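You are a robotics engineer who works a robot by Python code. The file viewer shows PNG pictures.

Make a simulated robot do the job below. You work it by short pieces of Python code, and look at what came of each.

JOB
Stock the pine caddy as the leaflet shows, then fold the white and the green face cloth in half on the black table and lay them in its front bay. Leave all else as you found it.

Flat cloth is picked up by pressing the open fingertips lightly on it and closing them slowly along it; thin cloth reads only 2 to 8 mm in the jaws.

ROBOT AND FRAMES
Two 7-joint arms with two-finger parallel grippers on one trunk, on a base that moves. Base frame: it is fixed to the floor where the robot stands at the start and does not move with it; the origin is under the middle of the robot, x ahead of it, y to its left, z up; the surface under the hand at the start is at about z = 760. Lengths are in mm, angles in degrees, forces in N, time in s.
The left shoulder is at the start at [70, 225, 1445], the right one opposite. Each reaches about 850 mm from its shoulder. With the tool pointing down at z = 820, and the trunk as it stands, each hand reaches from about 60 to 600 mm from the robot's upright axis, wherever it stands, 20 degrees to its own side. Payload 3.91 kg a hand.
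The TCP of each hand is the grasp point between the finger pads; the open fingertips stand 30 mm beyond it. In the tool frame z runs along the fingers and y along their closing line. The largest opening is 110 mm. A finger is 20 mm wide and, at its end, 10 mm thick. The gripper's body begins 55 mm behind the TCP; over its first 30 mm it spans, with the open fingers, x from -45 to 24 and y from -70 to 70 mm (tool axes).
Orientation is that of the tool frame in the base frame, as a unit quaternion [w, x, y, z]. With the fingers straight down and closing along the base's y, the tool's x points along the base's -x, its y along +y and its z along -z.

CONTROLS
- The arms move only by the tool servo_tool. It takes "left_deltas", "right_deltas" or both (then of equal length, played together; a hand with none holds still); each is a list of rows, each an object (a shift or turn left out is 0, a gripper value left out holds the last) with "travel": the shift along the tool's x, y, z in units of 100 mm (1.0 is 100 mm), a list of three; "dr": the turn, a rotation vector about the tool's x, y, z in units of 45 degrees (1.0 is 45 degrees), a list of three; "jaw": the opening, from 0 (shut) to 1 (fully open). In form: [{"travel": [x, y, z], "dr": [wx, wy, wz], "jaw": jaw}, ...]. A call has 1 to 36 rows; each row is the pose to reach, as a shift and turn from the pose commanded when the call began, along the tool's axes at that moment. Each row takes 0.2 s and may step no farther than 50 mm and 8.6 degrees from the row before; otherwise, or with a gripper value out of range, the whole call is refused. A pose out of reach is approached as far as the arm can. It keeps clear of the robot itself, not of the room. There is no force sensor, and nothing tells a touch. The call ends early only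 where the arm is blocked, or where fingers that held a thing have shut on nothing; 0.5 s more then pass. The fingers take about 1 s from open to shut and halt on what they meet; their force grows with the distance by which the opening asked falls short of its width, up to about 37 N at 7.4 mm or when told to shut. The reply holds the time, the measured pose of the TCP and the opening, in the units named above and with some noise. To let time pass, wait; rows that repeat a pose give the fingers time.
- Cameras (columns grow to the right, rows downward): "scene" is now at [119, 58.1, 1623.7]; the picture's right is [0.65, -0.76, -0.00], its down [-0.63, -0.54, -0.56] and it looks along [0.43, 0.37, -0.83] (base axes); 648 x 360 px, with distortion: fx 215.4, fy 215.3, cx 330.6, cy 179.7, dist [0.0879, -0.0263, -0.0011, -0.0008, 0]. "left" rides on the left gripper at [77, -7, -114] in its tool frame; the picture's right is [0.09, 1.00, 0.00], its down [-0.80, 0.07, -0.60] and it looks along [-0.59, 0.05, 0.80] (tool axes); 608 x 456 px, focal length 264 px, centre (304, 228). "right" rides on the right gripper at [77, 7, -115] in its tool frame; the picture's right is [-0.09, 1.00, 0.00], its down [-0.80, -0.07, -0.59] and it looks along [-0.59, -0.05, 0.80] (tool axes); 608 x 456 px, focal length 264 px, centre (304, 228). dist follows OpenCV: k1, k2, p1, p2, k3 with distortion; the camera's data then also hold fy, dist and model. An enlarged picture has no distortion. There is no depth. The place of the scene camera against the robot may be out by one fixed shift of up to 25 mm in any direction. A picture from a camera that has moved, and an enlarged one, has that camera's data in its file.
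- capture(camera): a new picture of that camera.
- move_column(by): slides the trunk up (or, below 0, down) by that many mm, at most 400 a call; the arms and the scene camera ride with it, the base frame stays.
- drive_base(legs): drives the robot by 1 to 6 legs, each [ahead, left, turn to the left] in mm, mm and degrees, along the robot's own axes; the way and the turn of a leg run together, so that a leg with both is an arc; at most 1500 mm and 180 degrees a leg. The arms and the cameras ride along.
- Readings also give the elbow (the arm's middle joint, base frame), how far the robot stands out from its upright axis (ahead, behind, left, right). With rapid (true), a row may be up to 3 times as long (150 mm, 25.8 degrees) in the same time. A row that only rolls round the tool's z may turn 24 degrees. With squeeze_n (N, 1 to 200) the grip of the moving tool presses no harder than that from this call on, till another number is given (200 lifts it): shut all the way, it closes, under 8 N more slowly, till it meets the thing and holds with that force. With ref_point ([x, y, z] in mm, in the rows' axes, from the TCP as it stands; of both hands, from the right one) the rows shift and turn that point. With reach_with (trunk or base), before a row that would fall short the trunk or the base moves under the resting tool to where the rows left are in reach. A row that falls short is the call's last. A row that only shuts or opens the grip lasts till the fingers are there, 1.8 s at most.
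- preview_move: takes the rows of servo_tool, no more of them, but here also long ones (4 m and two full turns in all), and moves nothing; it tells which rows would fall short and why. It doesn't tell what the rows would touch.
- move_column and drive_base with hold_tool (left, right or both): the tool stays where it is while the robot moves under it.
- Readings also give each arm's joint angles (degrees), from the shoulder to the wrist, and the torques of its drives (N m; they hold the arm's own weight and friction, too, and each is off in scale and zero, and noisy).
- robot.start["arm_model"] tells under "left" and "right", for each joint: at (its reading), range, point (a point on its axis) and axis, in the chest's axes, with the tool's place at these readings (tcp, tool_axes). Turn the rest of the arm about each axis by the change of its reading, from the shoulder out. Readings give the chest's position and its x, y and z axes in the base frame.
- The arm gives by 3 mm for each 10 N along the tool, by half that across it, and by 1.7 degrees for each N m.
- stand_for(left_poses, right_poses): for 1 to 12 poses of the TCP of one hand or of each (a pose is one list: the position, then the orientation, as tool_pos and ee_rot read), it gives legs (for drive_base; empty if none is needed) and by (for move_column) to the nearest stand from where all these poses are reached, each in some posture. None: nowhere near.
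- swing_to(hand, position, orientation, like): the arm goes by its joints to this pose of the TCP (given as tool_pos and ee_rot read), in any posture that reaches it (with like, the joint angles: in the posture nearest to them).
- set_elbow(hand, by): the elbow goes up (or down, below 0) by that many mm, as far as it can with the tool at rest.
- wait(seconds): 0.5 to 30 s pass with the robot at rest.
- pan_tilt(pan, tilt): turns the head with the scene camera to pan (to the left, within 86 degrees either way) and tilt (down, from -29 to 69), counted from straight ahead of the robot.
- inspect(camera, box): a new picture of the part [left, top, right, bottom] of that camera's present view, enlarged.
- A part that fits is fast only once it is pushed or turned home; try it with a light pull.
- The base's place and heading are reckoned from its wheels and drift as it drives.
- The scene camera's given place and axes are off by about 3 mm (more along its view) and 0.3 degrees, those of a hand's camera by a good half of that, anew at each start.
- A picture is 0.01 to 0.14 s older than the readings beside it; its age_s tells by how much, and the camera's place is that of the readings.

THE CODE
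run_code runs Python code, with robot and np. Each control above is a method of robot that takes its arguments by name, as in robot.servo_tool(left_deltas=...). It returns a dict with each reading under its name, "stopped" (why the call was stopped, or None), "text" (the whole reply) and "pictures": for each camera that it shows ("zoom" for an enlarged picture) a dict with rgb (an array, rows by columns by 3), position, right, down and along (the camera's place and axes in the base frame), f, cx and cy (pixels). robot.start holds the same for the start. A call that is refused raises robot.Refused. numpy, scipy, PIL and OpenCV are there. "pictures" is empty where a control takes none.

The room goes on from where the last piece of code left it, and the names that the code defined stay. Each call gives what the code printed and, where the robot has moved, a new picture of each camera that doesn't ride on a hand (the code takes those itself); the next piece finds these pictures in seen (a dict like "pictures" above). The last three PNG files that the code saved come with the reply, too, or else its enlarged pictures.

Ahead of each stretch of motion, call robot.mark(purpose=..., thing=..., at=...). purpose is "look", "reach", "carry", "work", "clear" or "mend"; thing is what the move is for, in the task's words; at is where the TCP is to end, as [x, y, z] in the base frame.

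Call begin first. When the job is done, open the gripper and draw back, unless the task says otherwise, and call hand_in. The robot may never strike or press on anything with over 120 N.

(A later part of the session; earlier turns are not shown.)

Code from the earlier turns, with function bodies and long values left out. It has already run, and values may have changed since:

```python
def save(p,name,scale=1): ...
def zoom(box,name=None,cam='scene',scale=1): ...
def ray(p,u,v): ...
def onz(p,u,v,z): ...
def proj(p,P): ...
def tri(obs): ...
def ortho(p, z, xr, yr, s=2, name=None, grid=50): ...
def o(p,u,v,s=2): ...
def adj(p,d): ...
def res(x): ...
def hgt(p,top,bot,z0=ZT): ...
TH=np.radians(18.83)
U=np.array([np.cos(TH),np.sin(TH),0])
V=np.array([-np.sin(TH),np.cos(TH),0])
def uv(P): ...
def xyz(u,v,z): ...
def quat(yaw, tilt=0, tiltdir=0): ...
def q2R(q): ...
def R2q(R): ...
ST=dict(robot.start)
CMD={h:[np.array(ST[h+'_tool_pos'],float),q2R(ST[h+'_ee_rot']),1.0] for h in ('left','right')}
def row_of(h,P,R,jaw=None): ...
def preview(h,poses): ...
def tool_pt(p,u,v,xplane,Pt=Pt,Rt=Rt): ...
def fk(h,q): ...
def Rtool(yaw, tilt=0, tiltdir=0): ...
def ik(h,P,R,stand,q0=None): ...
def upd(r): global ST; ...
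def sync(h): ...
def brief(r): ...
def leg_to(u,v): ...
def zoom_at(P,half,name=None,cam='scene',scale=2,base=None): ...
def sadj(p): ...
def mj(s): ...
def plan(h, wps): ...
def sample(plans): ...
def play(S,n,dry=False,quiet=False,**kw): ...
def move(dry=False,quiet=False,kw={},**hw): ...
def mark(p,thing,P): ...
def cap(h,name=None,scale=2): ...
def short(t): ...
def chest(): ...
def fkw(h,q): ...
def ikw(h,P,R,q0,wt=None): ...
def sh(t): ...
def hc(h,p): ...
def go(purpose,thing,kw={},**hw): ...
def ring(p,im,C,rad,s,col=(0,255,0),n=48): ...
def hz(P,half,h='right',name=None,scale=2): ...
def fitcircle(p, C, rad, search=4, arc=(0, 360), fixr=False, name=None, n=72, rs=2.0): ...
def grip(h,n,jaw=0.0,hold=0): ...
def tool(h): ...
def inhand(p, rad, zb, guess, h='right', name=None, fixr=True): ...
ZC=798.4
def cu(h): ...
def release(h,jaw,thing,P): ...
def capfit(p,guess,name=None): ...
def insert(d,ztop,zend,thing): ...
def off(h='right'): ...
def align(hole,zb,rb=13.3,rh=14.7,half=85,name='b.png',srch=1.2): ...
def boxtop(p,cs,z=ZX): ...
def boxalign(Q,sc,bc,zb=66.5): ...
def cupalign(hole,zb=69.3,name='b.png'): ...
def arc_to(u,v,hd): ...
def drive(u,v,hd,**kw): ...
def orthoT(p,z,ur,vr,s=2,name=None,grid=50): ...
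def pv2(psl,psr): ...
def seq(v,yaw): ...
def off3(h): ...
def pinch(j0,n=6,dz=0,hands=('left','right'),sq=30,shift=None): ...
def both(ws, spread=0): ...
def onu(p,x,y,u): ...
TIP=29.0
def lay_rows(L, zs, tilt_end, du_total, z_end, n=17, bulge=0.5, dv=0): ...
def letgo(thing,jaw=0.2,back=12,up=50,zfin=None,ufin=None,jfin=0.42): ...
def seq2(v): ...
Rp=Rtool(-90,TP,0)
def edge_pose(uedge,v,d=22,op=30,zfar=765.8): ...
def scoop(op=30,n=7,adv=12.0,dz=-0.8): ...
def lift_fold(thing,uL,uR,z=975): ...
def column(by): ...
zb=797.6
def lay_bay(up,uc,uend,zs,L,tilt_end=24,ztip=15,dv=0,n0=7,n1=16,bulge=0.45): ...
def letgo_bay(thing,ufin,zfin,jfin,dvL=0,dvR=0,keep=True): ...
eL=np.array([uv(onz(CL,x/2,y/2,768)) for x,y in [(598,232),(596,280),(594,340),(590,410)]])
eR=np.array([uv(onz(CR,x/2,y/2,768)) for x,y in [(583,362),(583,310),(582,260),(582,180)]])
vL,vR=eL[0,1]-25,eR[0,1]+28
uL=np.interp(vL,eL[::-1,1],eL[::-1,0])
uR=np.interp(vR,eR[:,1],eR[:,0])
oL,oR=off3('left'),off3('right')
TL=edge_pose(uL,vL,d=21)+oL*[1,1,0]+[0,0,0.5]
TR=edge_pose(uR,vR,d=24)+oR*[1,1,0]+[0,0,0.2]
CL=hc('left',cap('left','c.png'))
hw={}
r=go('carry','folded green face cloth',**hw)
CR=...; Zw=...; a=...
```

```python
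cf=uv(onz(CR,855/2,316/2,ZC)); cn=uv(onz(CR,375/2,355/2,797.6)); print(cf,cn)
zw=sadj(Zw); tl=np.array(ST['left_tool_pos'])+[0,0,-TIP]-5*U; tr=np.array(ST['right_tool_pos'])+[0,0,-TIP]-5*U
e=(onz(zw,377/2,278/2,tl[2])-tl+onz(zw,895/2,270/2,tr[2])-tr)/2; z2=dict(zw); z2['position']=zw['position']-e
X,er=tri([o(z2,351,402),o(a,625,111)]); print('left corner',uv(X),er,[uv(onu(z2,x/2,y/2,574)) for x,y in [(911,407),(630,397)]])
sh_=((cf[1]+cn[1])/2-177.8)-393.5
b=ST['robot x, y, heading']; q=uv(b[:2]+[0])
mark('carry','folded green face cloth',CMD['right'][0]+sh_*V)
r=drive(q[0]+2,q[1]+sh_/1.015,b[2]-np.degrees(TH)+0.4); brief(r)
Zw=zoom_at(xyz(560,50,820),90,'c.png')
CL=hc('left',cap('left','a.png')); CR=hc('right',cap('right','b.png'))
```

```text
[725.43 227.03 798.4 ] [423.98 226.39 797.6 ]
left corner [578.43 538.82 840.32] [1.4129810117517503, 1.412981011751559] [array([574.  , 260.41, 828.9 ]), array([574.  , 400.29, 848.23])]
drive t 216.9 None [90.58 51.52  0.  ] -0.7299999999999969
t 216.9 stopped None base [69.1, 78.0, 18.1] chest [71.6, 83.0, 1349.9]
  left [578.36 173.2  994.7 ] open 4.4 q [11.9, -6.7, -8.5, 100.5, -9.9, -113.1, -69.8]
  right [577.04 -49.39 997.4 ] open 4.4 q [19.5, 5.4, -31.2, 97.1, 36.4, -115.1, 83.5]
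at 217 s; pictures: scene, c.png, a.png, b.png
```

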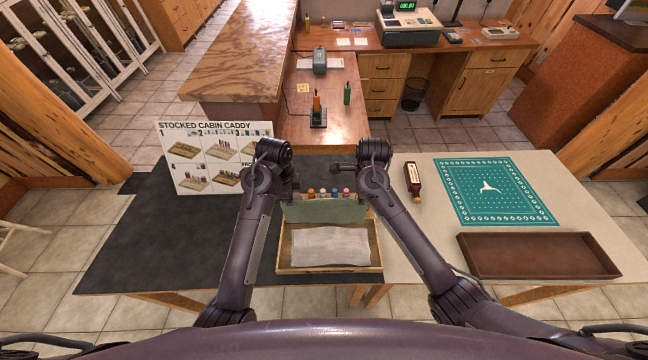

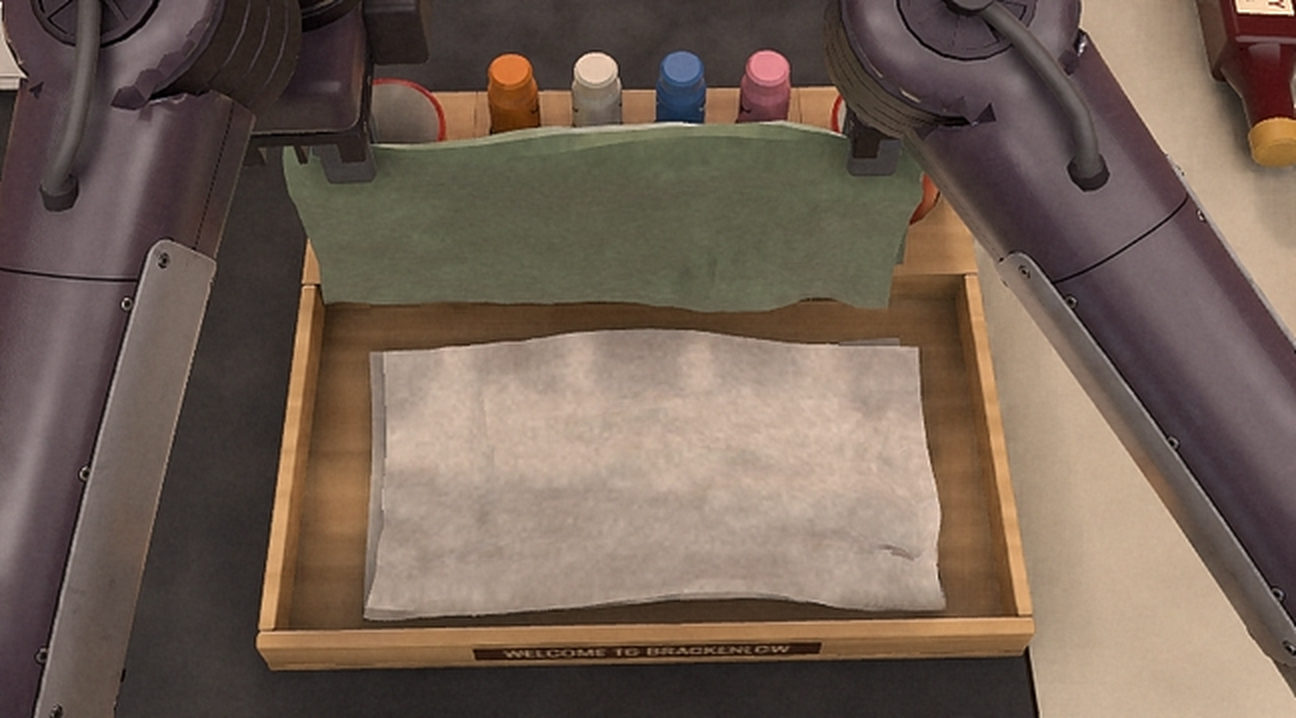

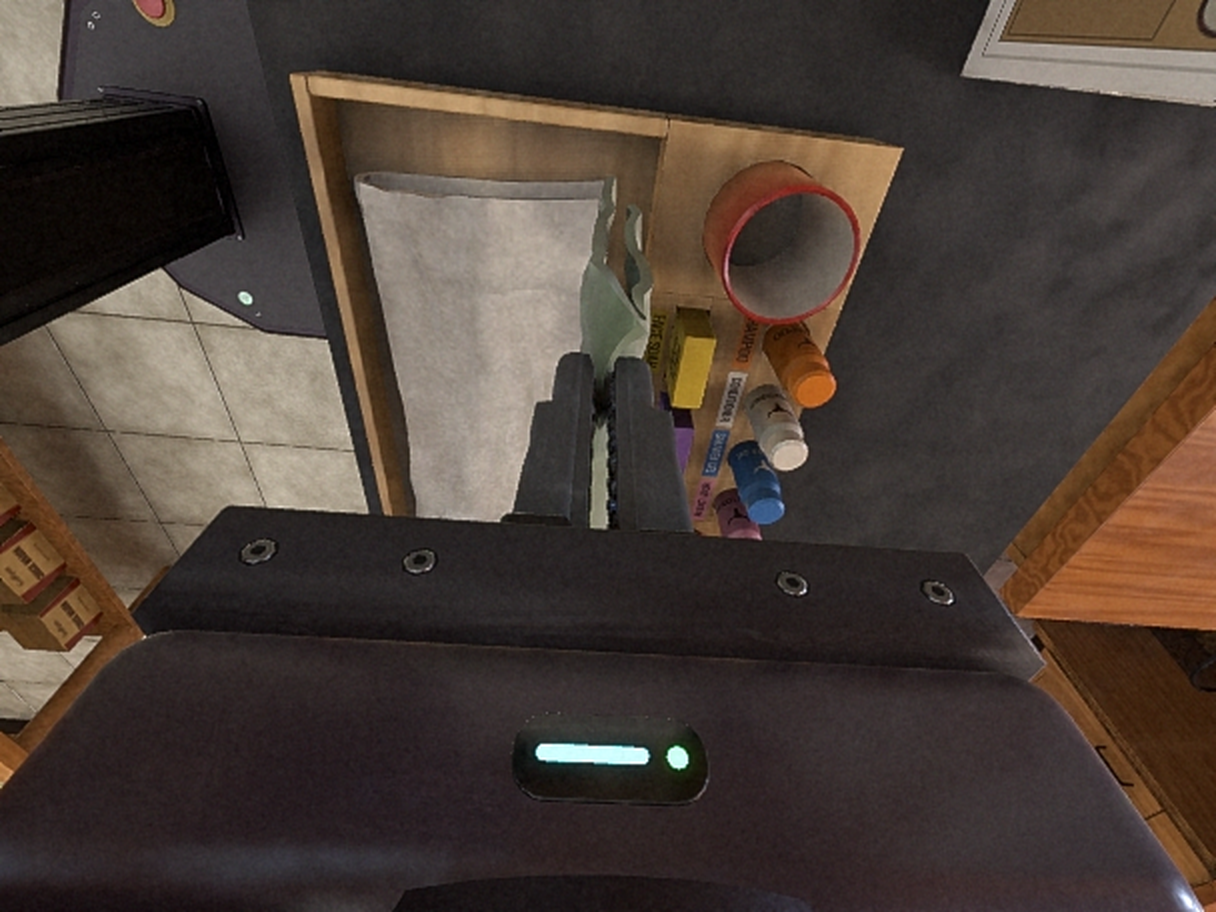

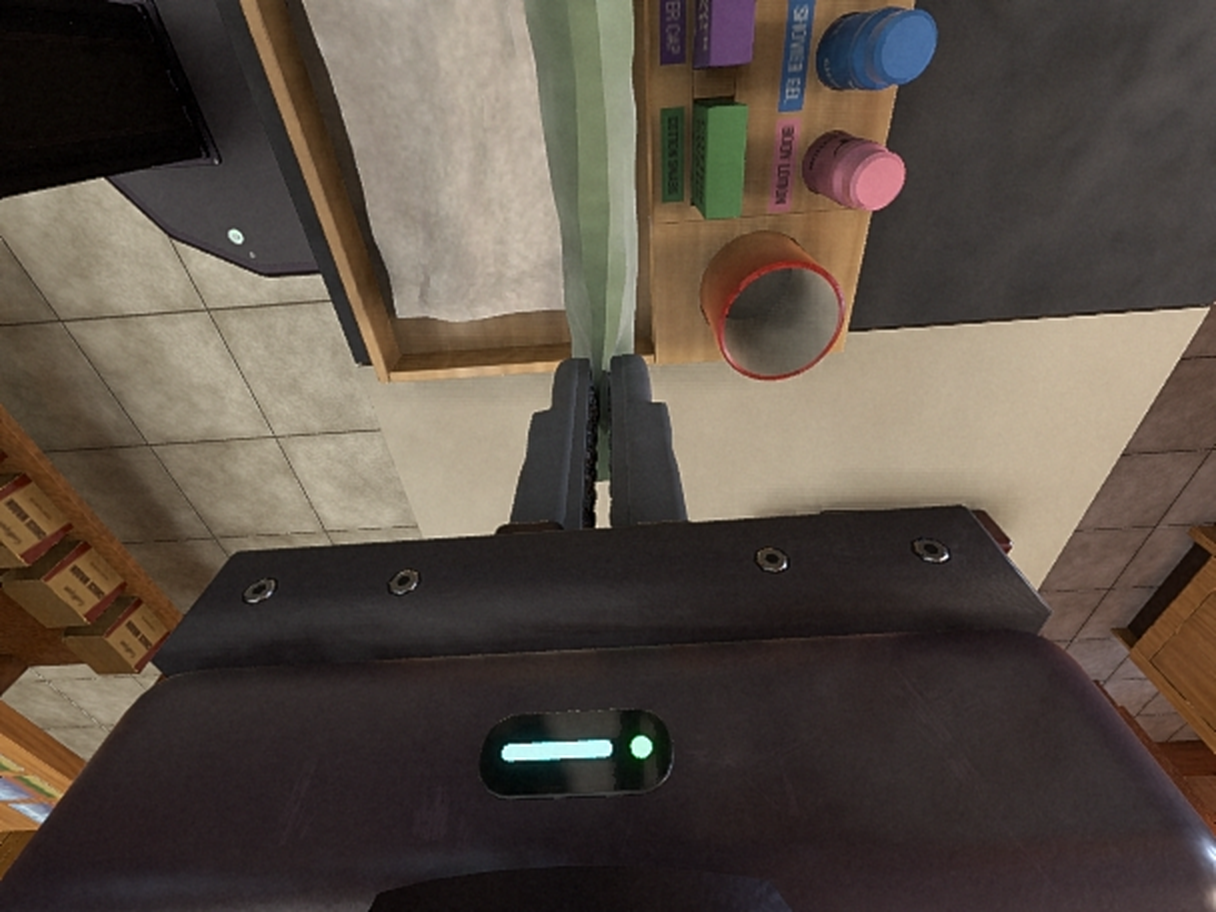

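```python
Ln=uv(onz(CL,311/2,96/2,zb)); Lf=uv(onz(CL,665/2,138/2,zb)); Rn_=uv(onz(CR,389/2,371/2,zb)); Rf=uv(onz(CR,654/2,353/2,zb)); print(Ln,Lf,Rn_,Rf)
vc=(Ln[1]+Lf[1]+Rn_[1]+Rf[1])/4; gl=uv(onz(CL,609/2,179/2,840))[1]; gr=uv(ST['right_tool_pos'])[1]-31; print('bay centre',vc,'cloth',gl,gr)
dv=vc-(gl+gr)/2; u0=(Ln[0]+Rn_[0])/2; print(dv,u0,uv(off3('left')),uv(off3('right')))
S,n=lay_bay({'left':u0+146,'right':u0+146},{'left':u0+150,'right':u0+153},{'left':u0+28,'right':u0+27},776,{'left':125,'right':131},tilt_end=27,ztip=17,dv=dv,bulge=0.35)
t=play(S,n,dry=True); print(t[:300])
if 'short' not in t and abs(dv)<25 and 428<u0<445:
    mark('carry','folded green face cloth',S['right'][-1][0])
    r=play(S,n)
    Zw=zoom_at(xyz(540,50,780),80,'c.png')
    CL=hc('left',cap('left','a.png')); CR=hc('right',cap('right','b.png'))
```

```text
[434.49 217.05 797.6 ] [607.15 216.86 797.6 ] [ 431.68 -122.94  797.6 ] [ 604.51 -123.49  797.6 ]
bay centre 46.87165252703128 cloth 202.90042807220962 -80.3901206561672
-14.383501180989931 433.0838265561663 [ 1.47 -5.91  1.21] [ 1.54 -5.9  -1.39]
every row is in reach
left t 222.4 rows 23 at [448.73 154.33 819.6 ] err [-0.66  1.47 -0.45] rot [-1.1   0.33 -0.1 ] open 4.4 q [ -6.  33. -54. 106.  18. -60. -45.] chest z 1349.9
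right t 222.4 rows 23 at [448.29 -64.44 818.3 ] err [-0.16  5.28  0.85] rot [ 0.62 -0.22  0.41] open 4.4 q [-28.   0. -23. 106.  27. -49.  82.] chest z 1349.9
at 222 s; pictures: scene, c.png, a.png, b.png
```

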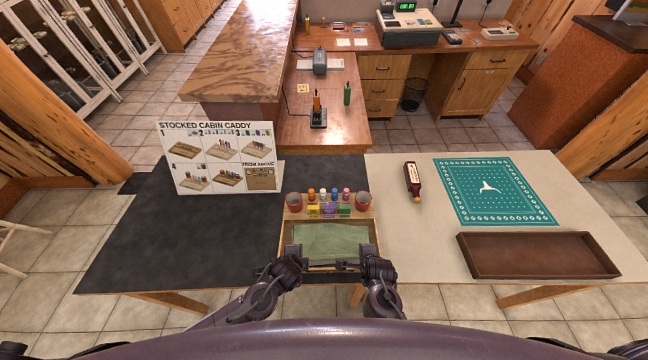

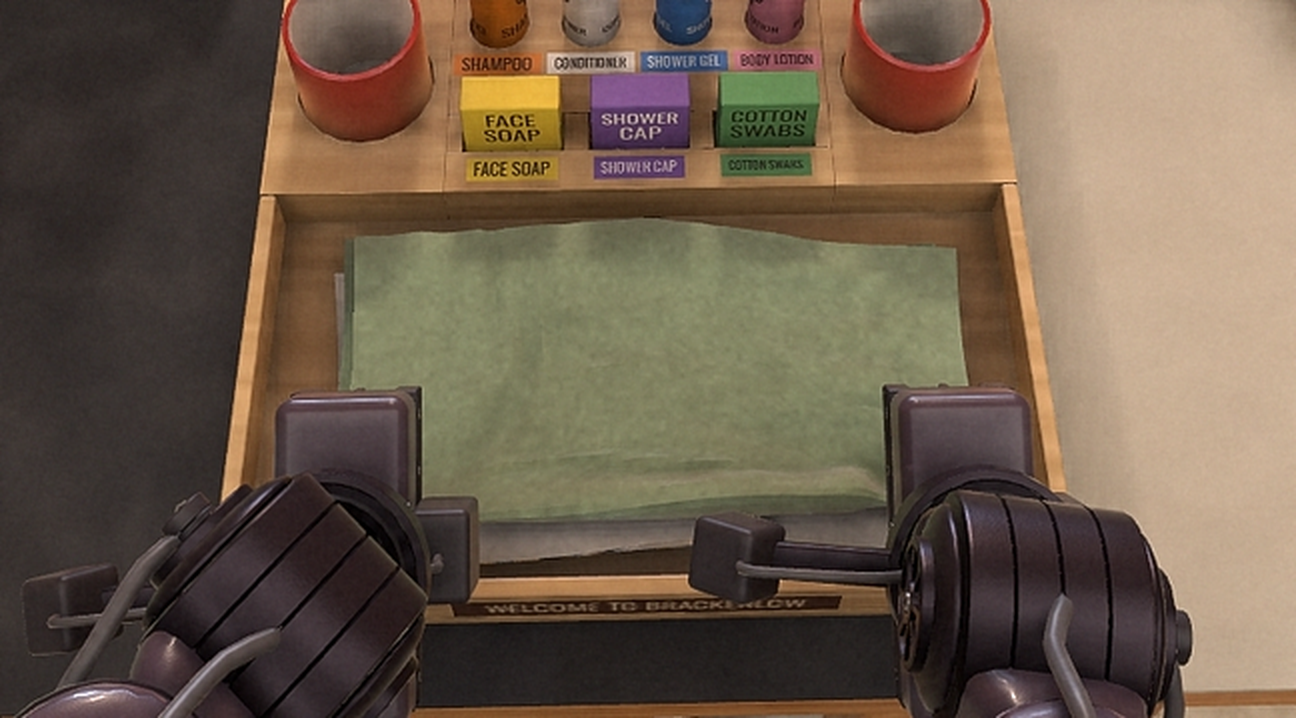

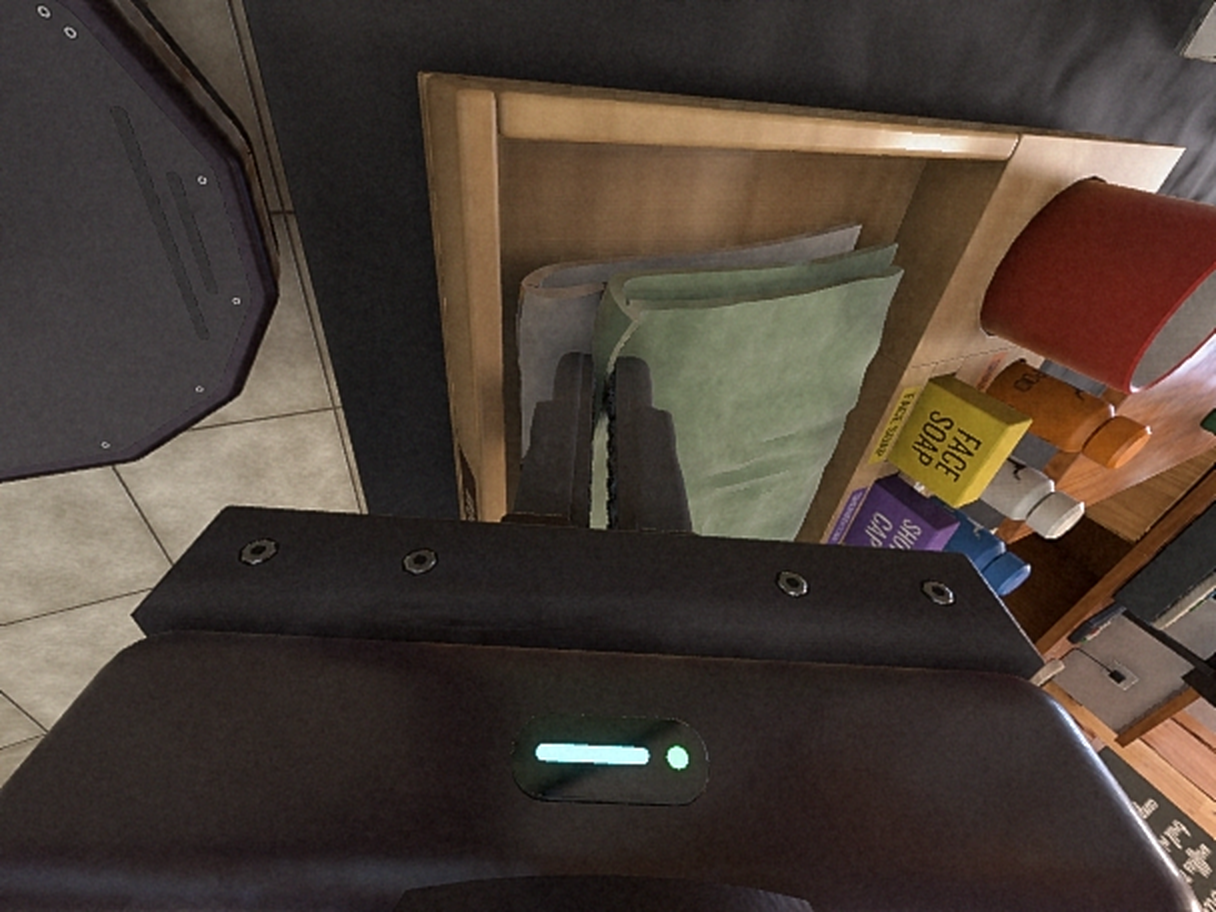

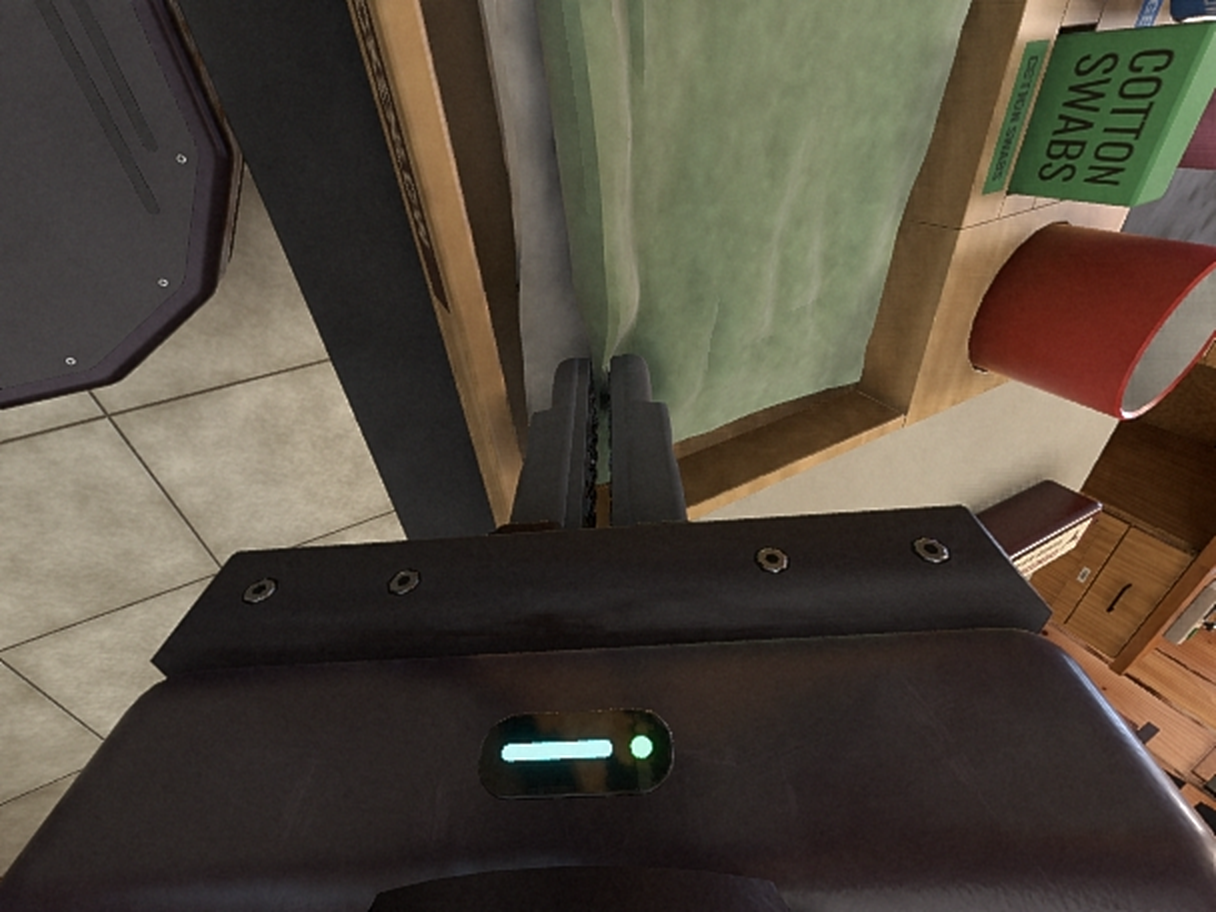

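```python
r=letgo_bay('folded green face cloth',430,900,1.0,dvL=12)
print(r['stopped'] if r else None)
print(uv(np.array(ST['left_tool_pos'])),uv(np.array(ST['right_tool_pos'])),ST['left_opening'],ST['right_opening'])
zoom_at(xyz(540,50,780),80,'c.png')
hc('left',cap('left','a.png')); hc('right',cap('right','b.png'))
```

```text
left t 227.7 rows 15 at [428.51 166.61 899.3 ] err [-1.49  1.75 -0.7 ] rot [-0.89  0.07  0.13] open 110.0 q [-18.   3. -17. 116. -10. -98. -63.] chest z 1349.9
right t 227.7 rows 15 at [428.94 -64.5  900.3 ] err [-1.06  5.23  0.3 ] rot [ 0.61 -0.27  0.29] open 109.7 q [  -3.   18.  -44.  112.   62. -103.   74.] chest z 1349.9
None
[428.51 166.61 899.3 ] [428.94 -64.5  900.3 ] 110.0 109.7
at 228 s; pictures: scene, c.png, a.png, b.png
```

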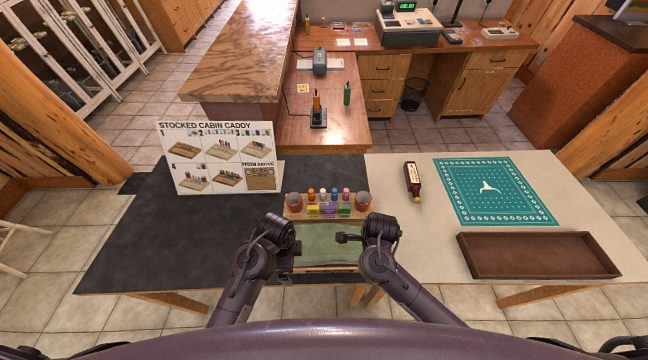

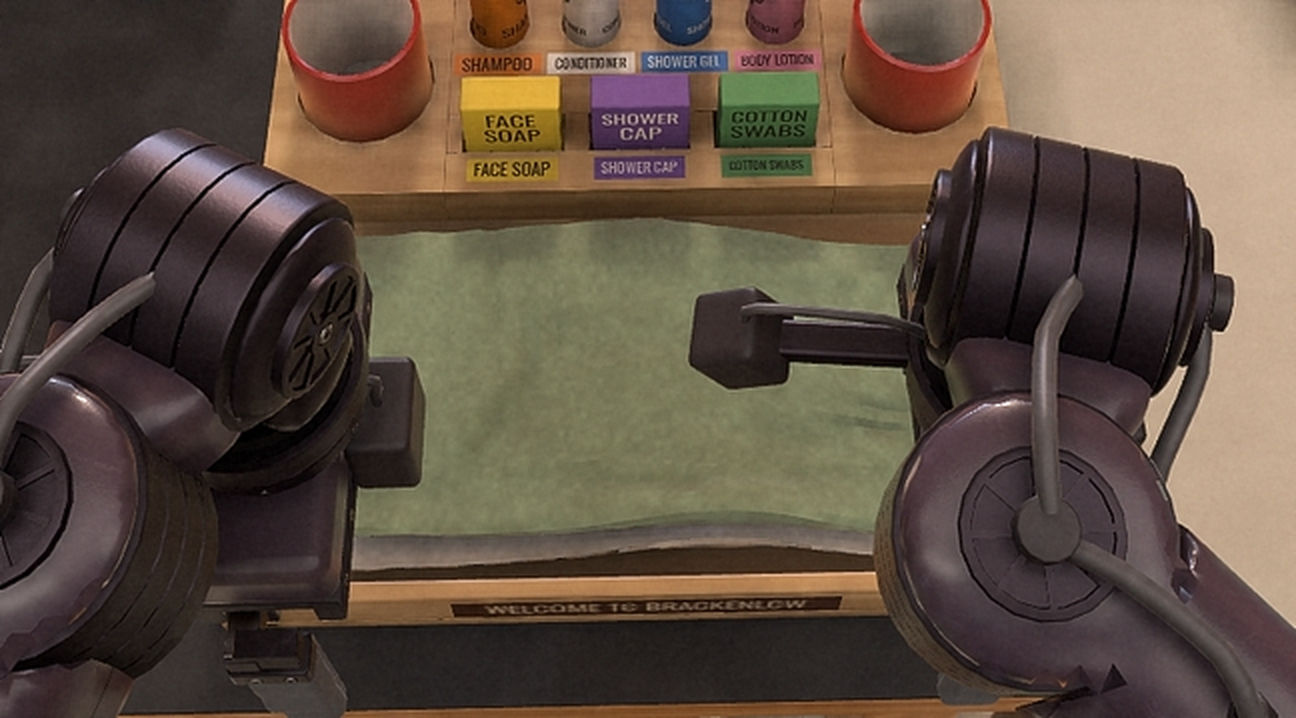

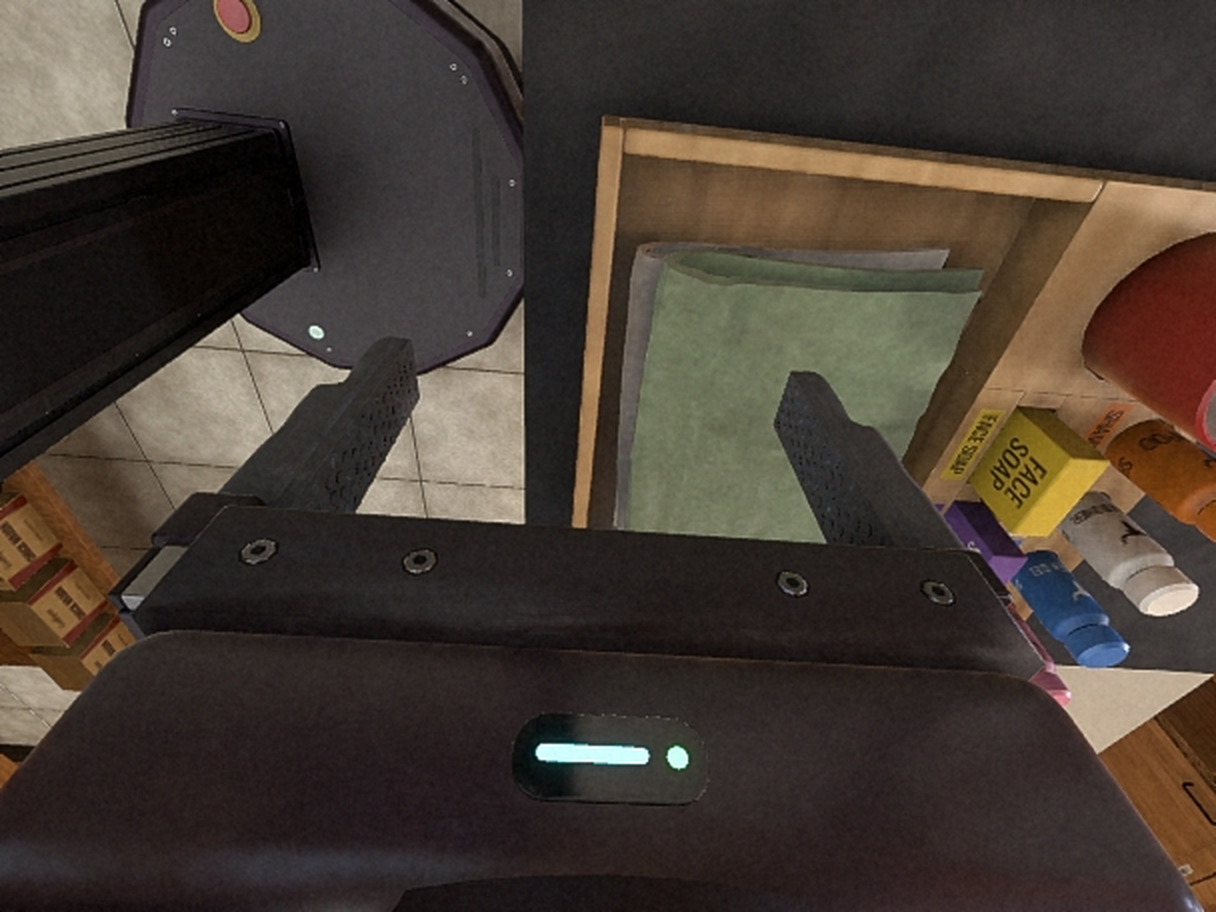

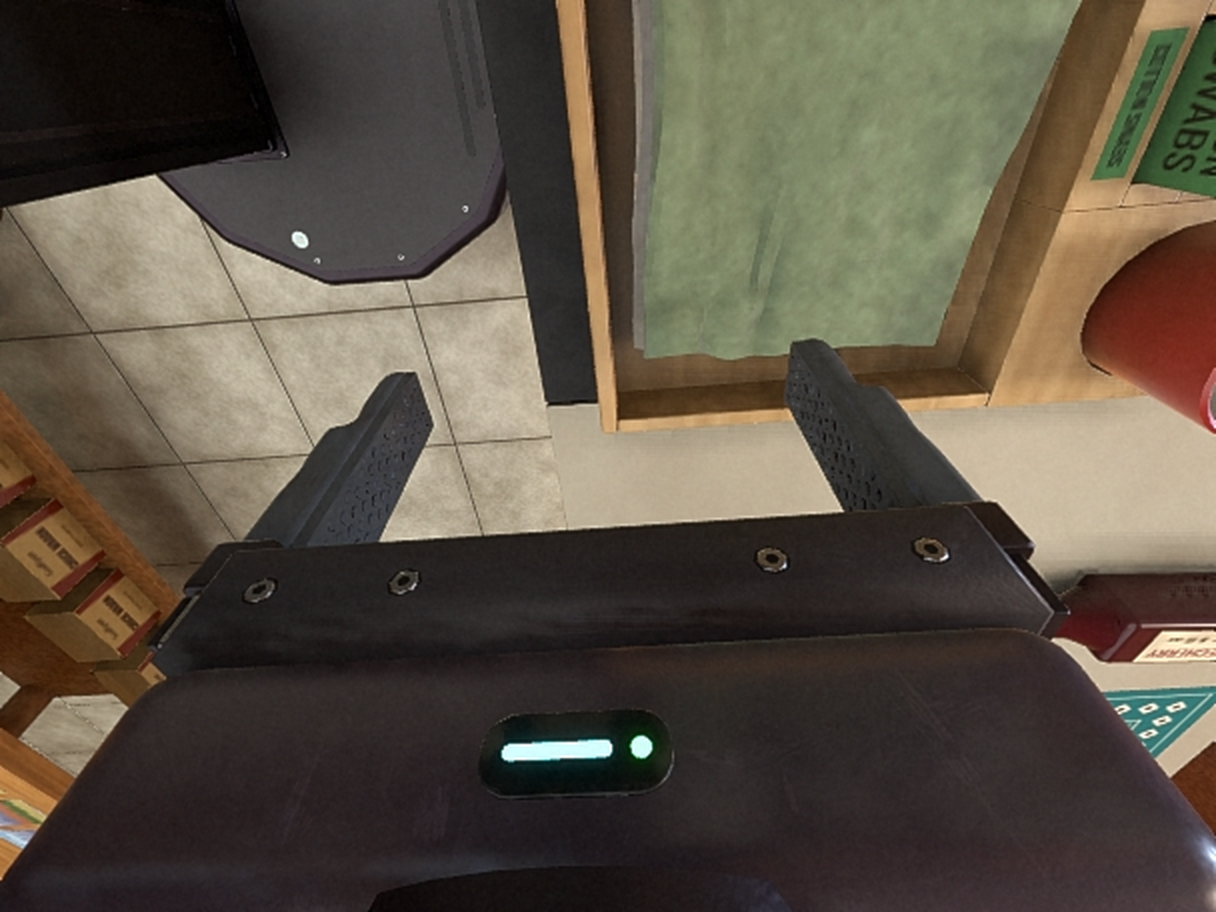

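```python
from PIL import Image
p=robot.inspect(camera='scene',box=[150,115,290,200])['pictures']
Image.fromarray(list(p.values())[0]['rgb']).save('l.png')
p=robot.inspect(camera='scene',box=[274,170,382,230])['pictures']
Image.fromarray(list(p.values())[0]['rgb']).save('m.png')
s=robot.start['pictures']['scene']['rgb']
Image.fromarray(s).resize((1296,720),Image.LANCZOS).save('s.png')
```

```text
at 228 s; pictures: l.png, m.png, s.png
```

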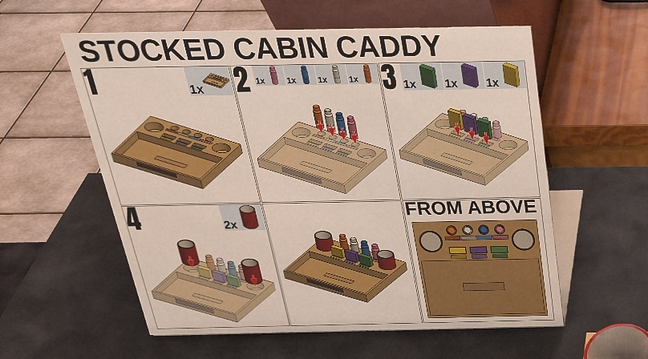

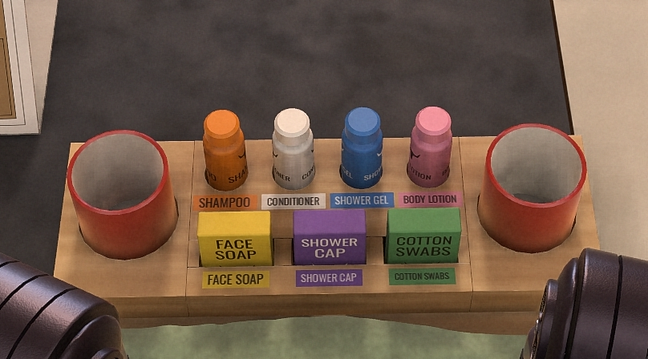

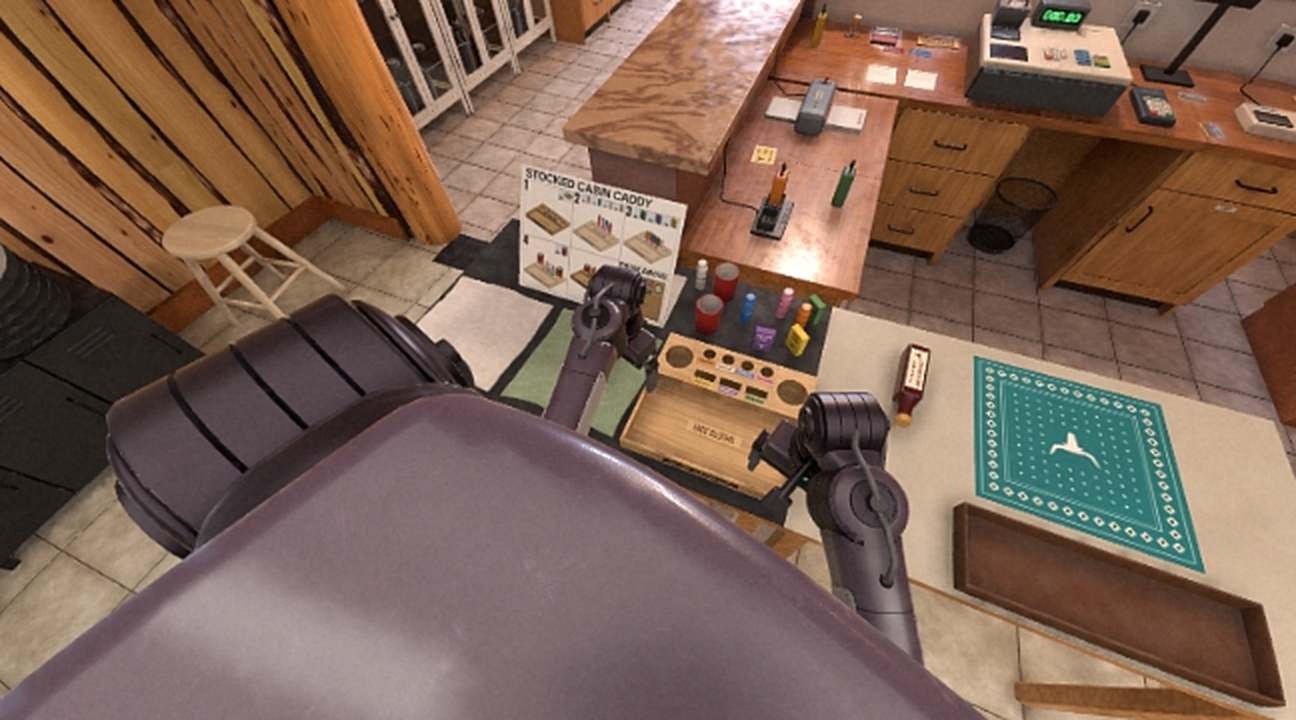

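Request:
hand_in()

```text
Handed in.
```

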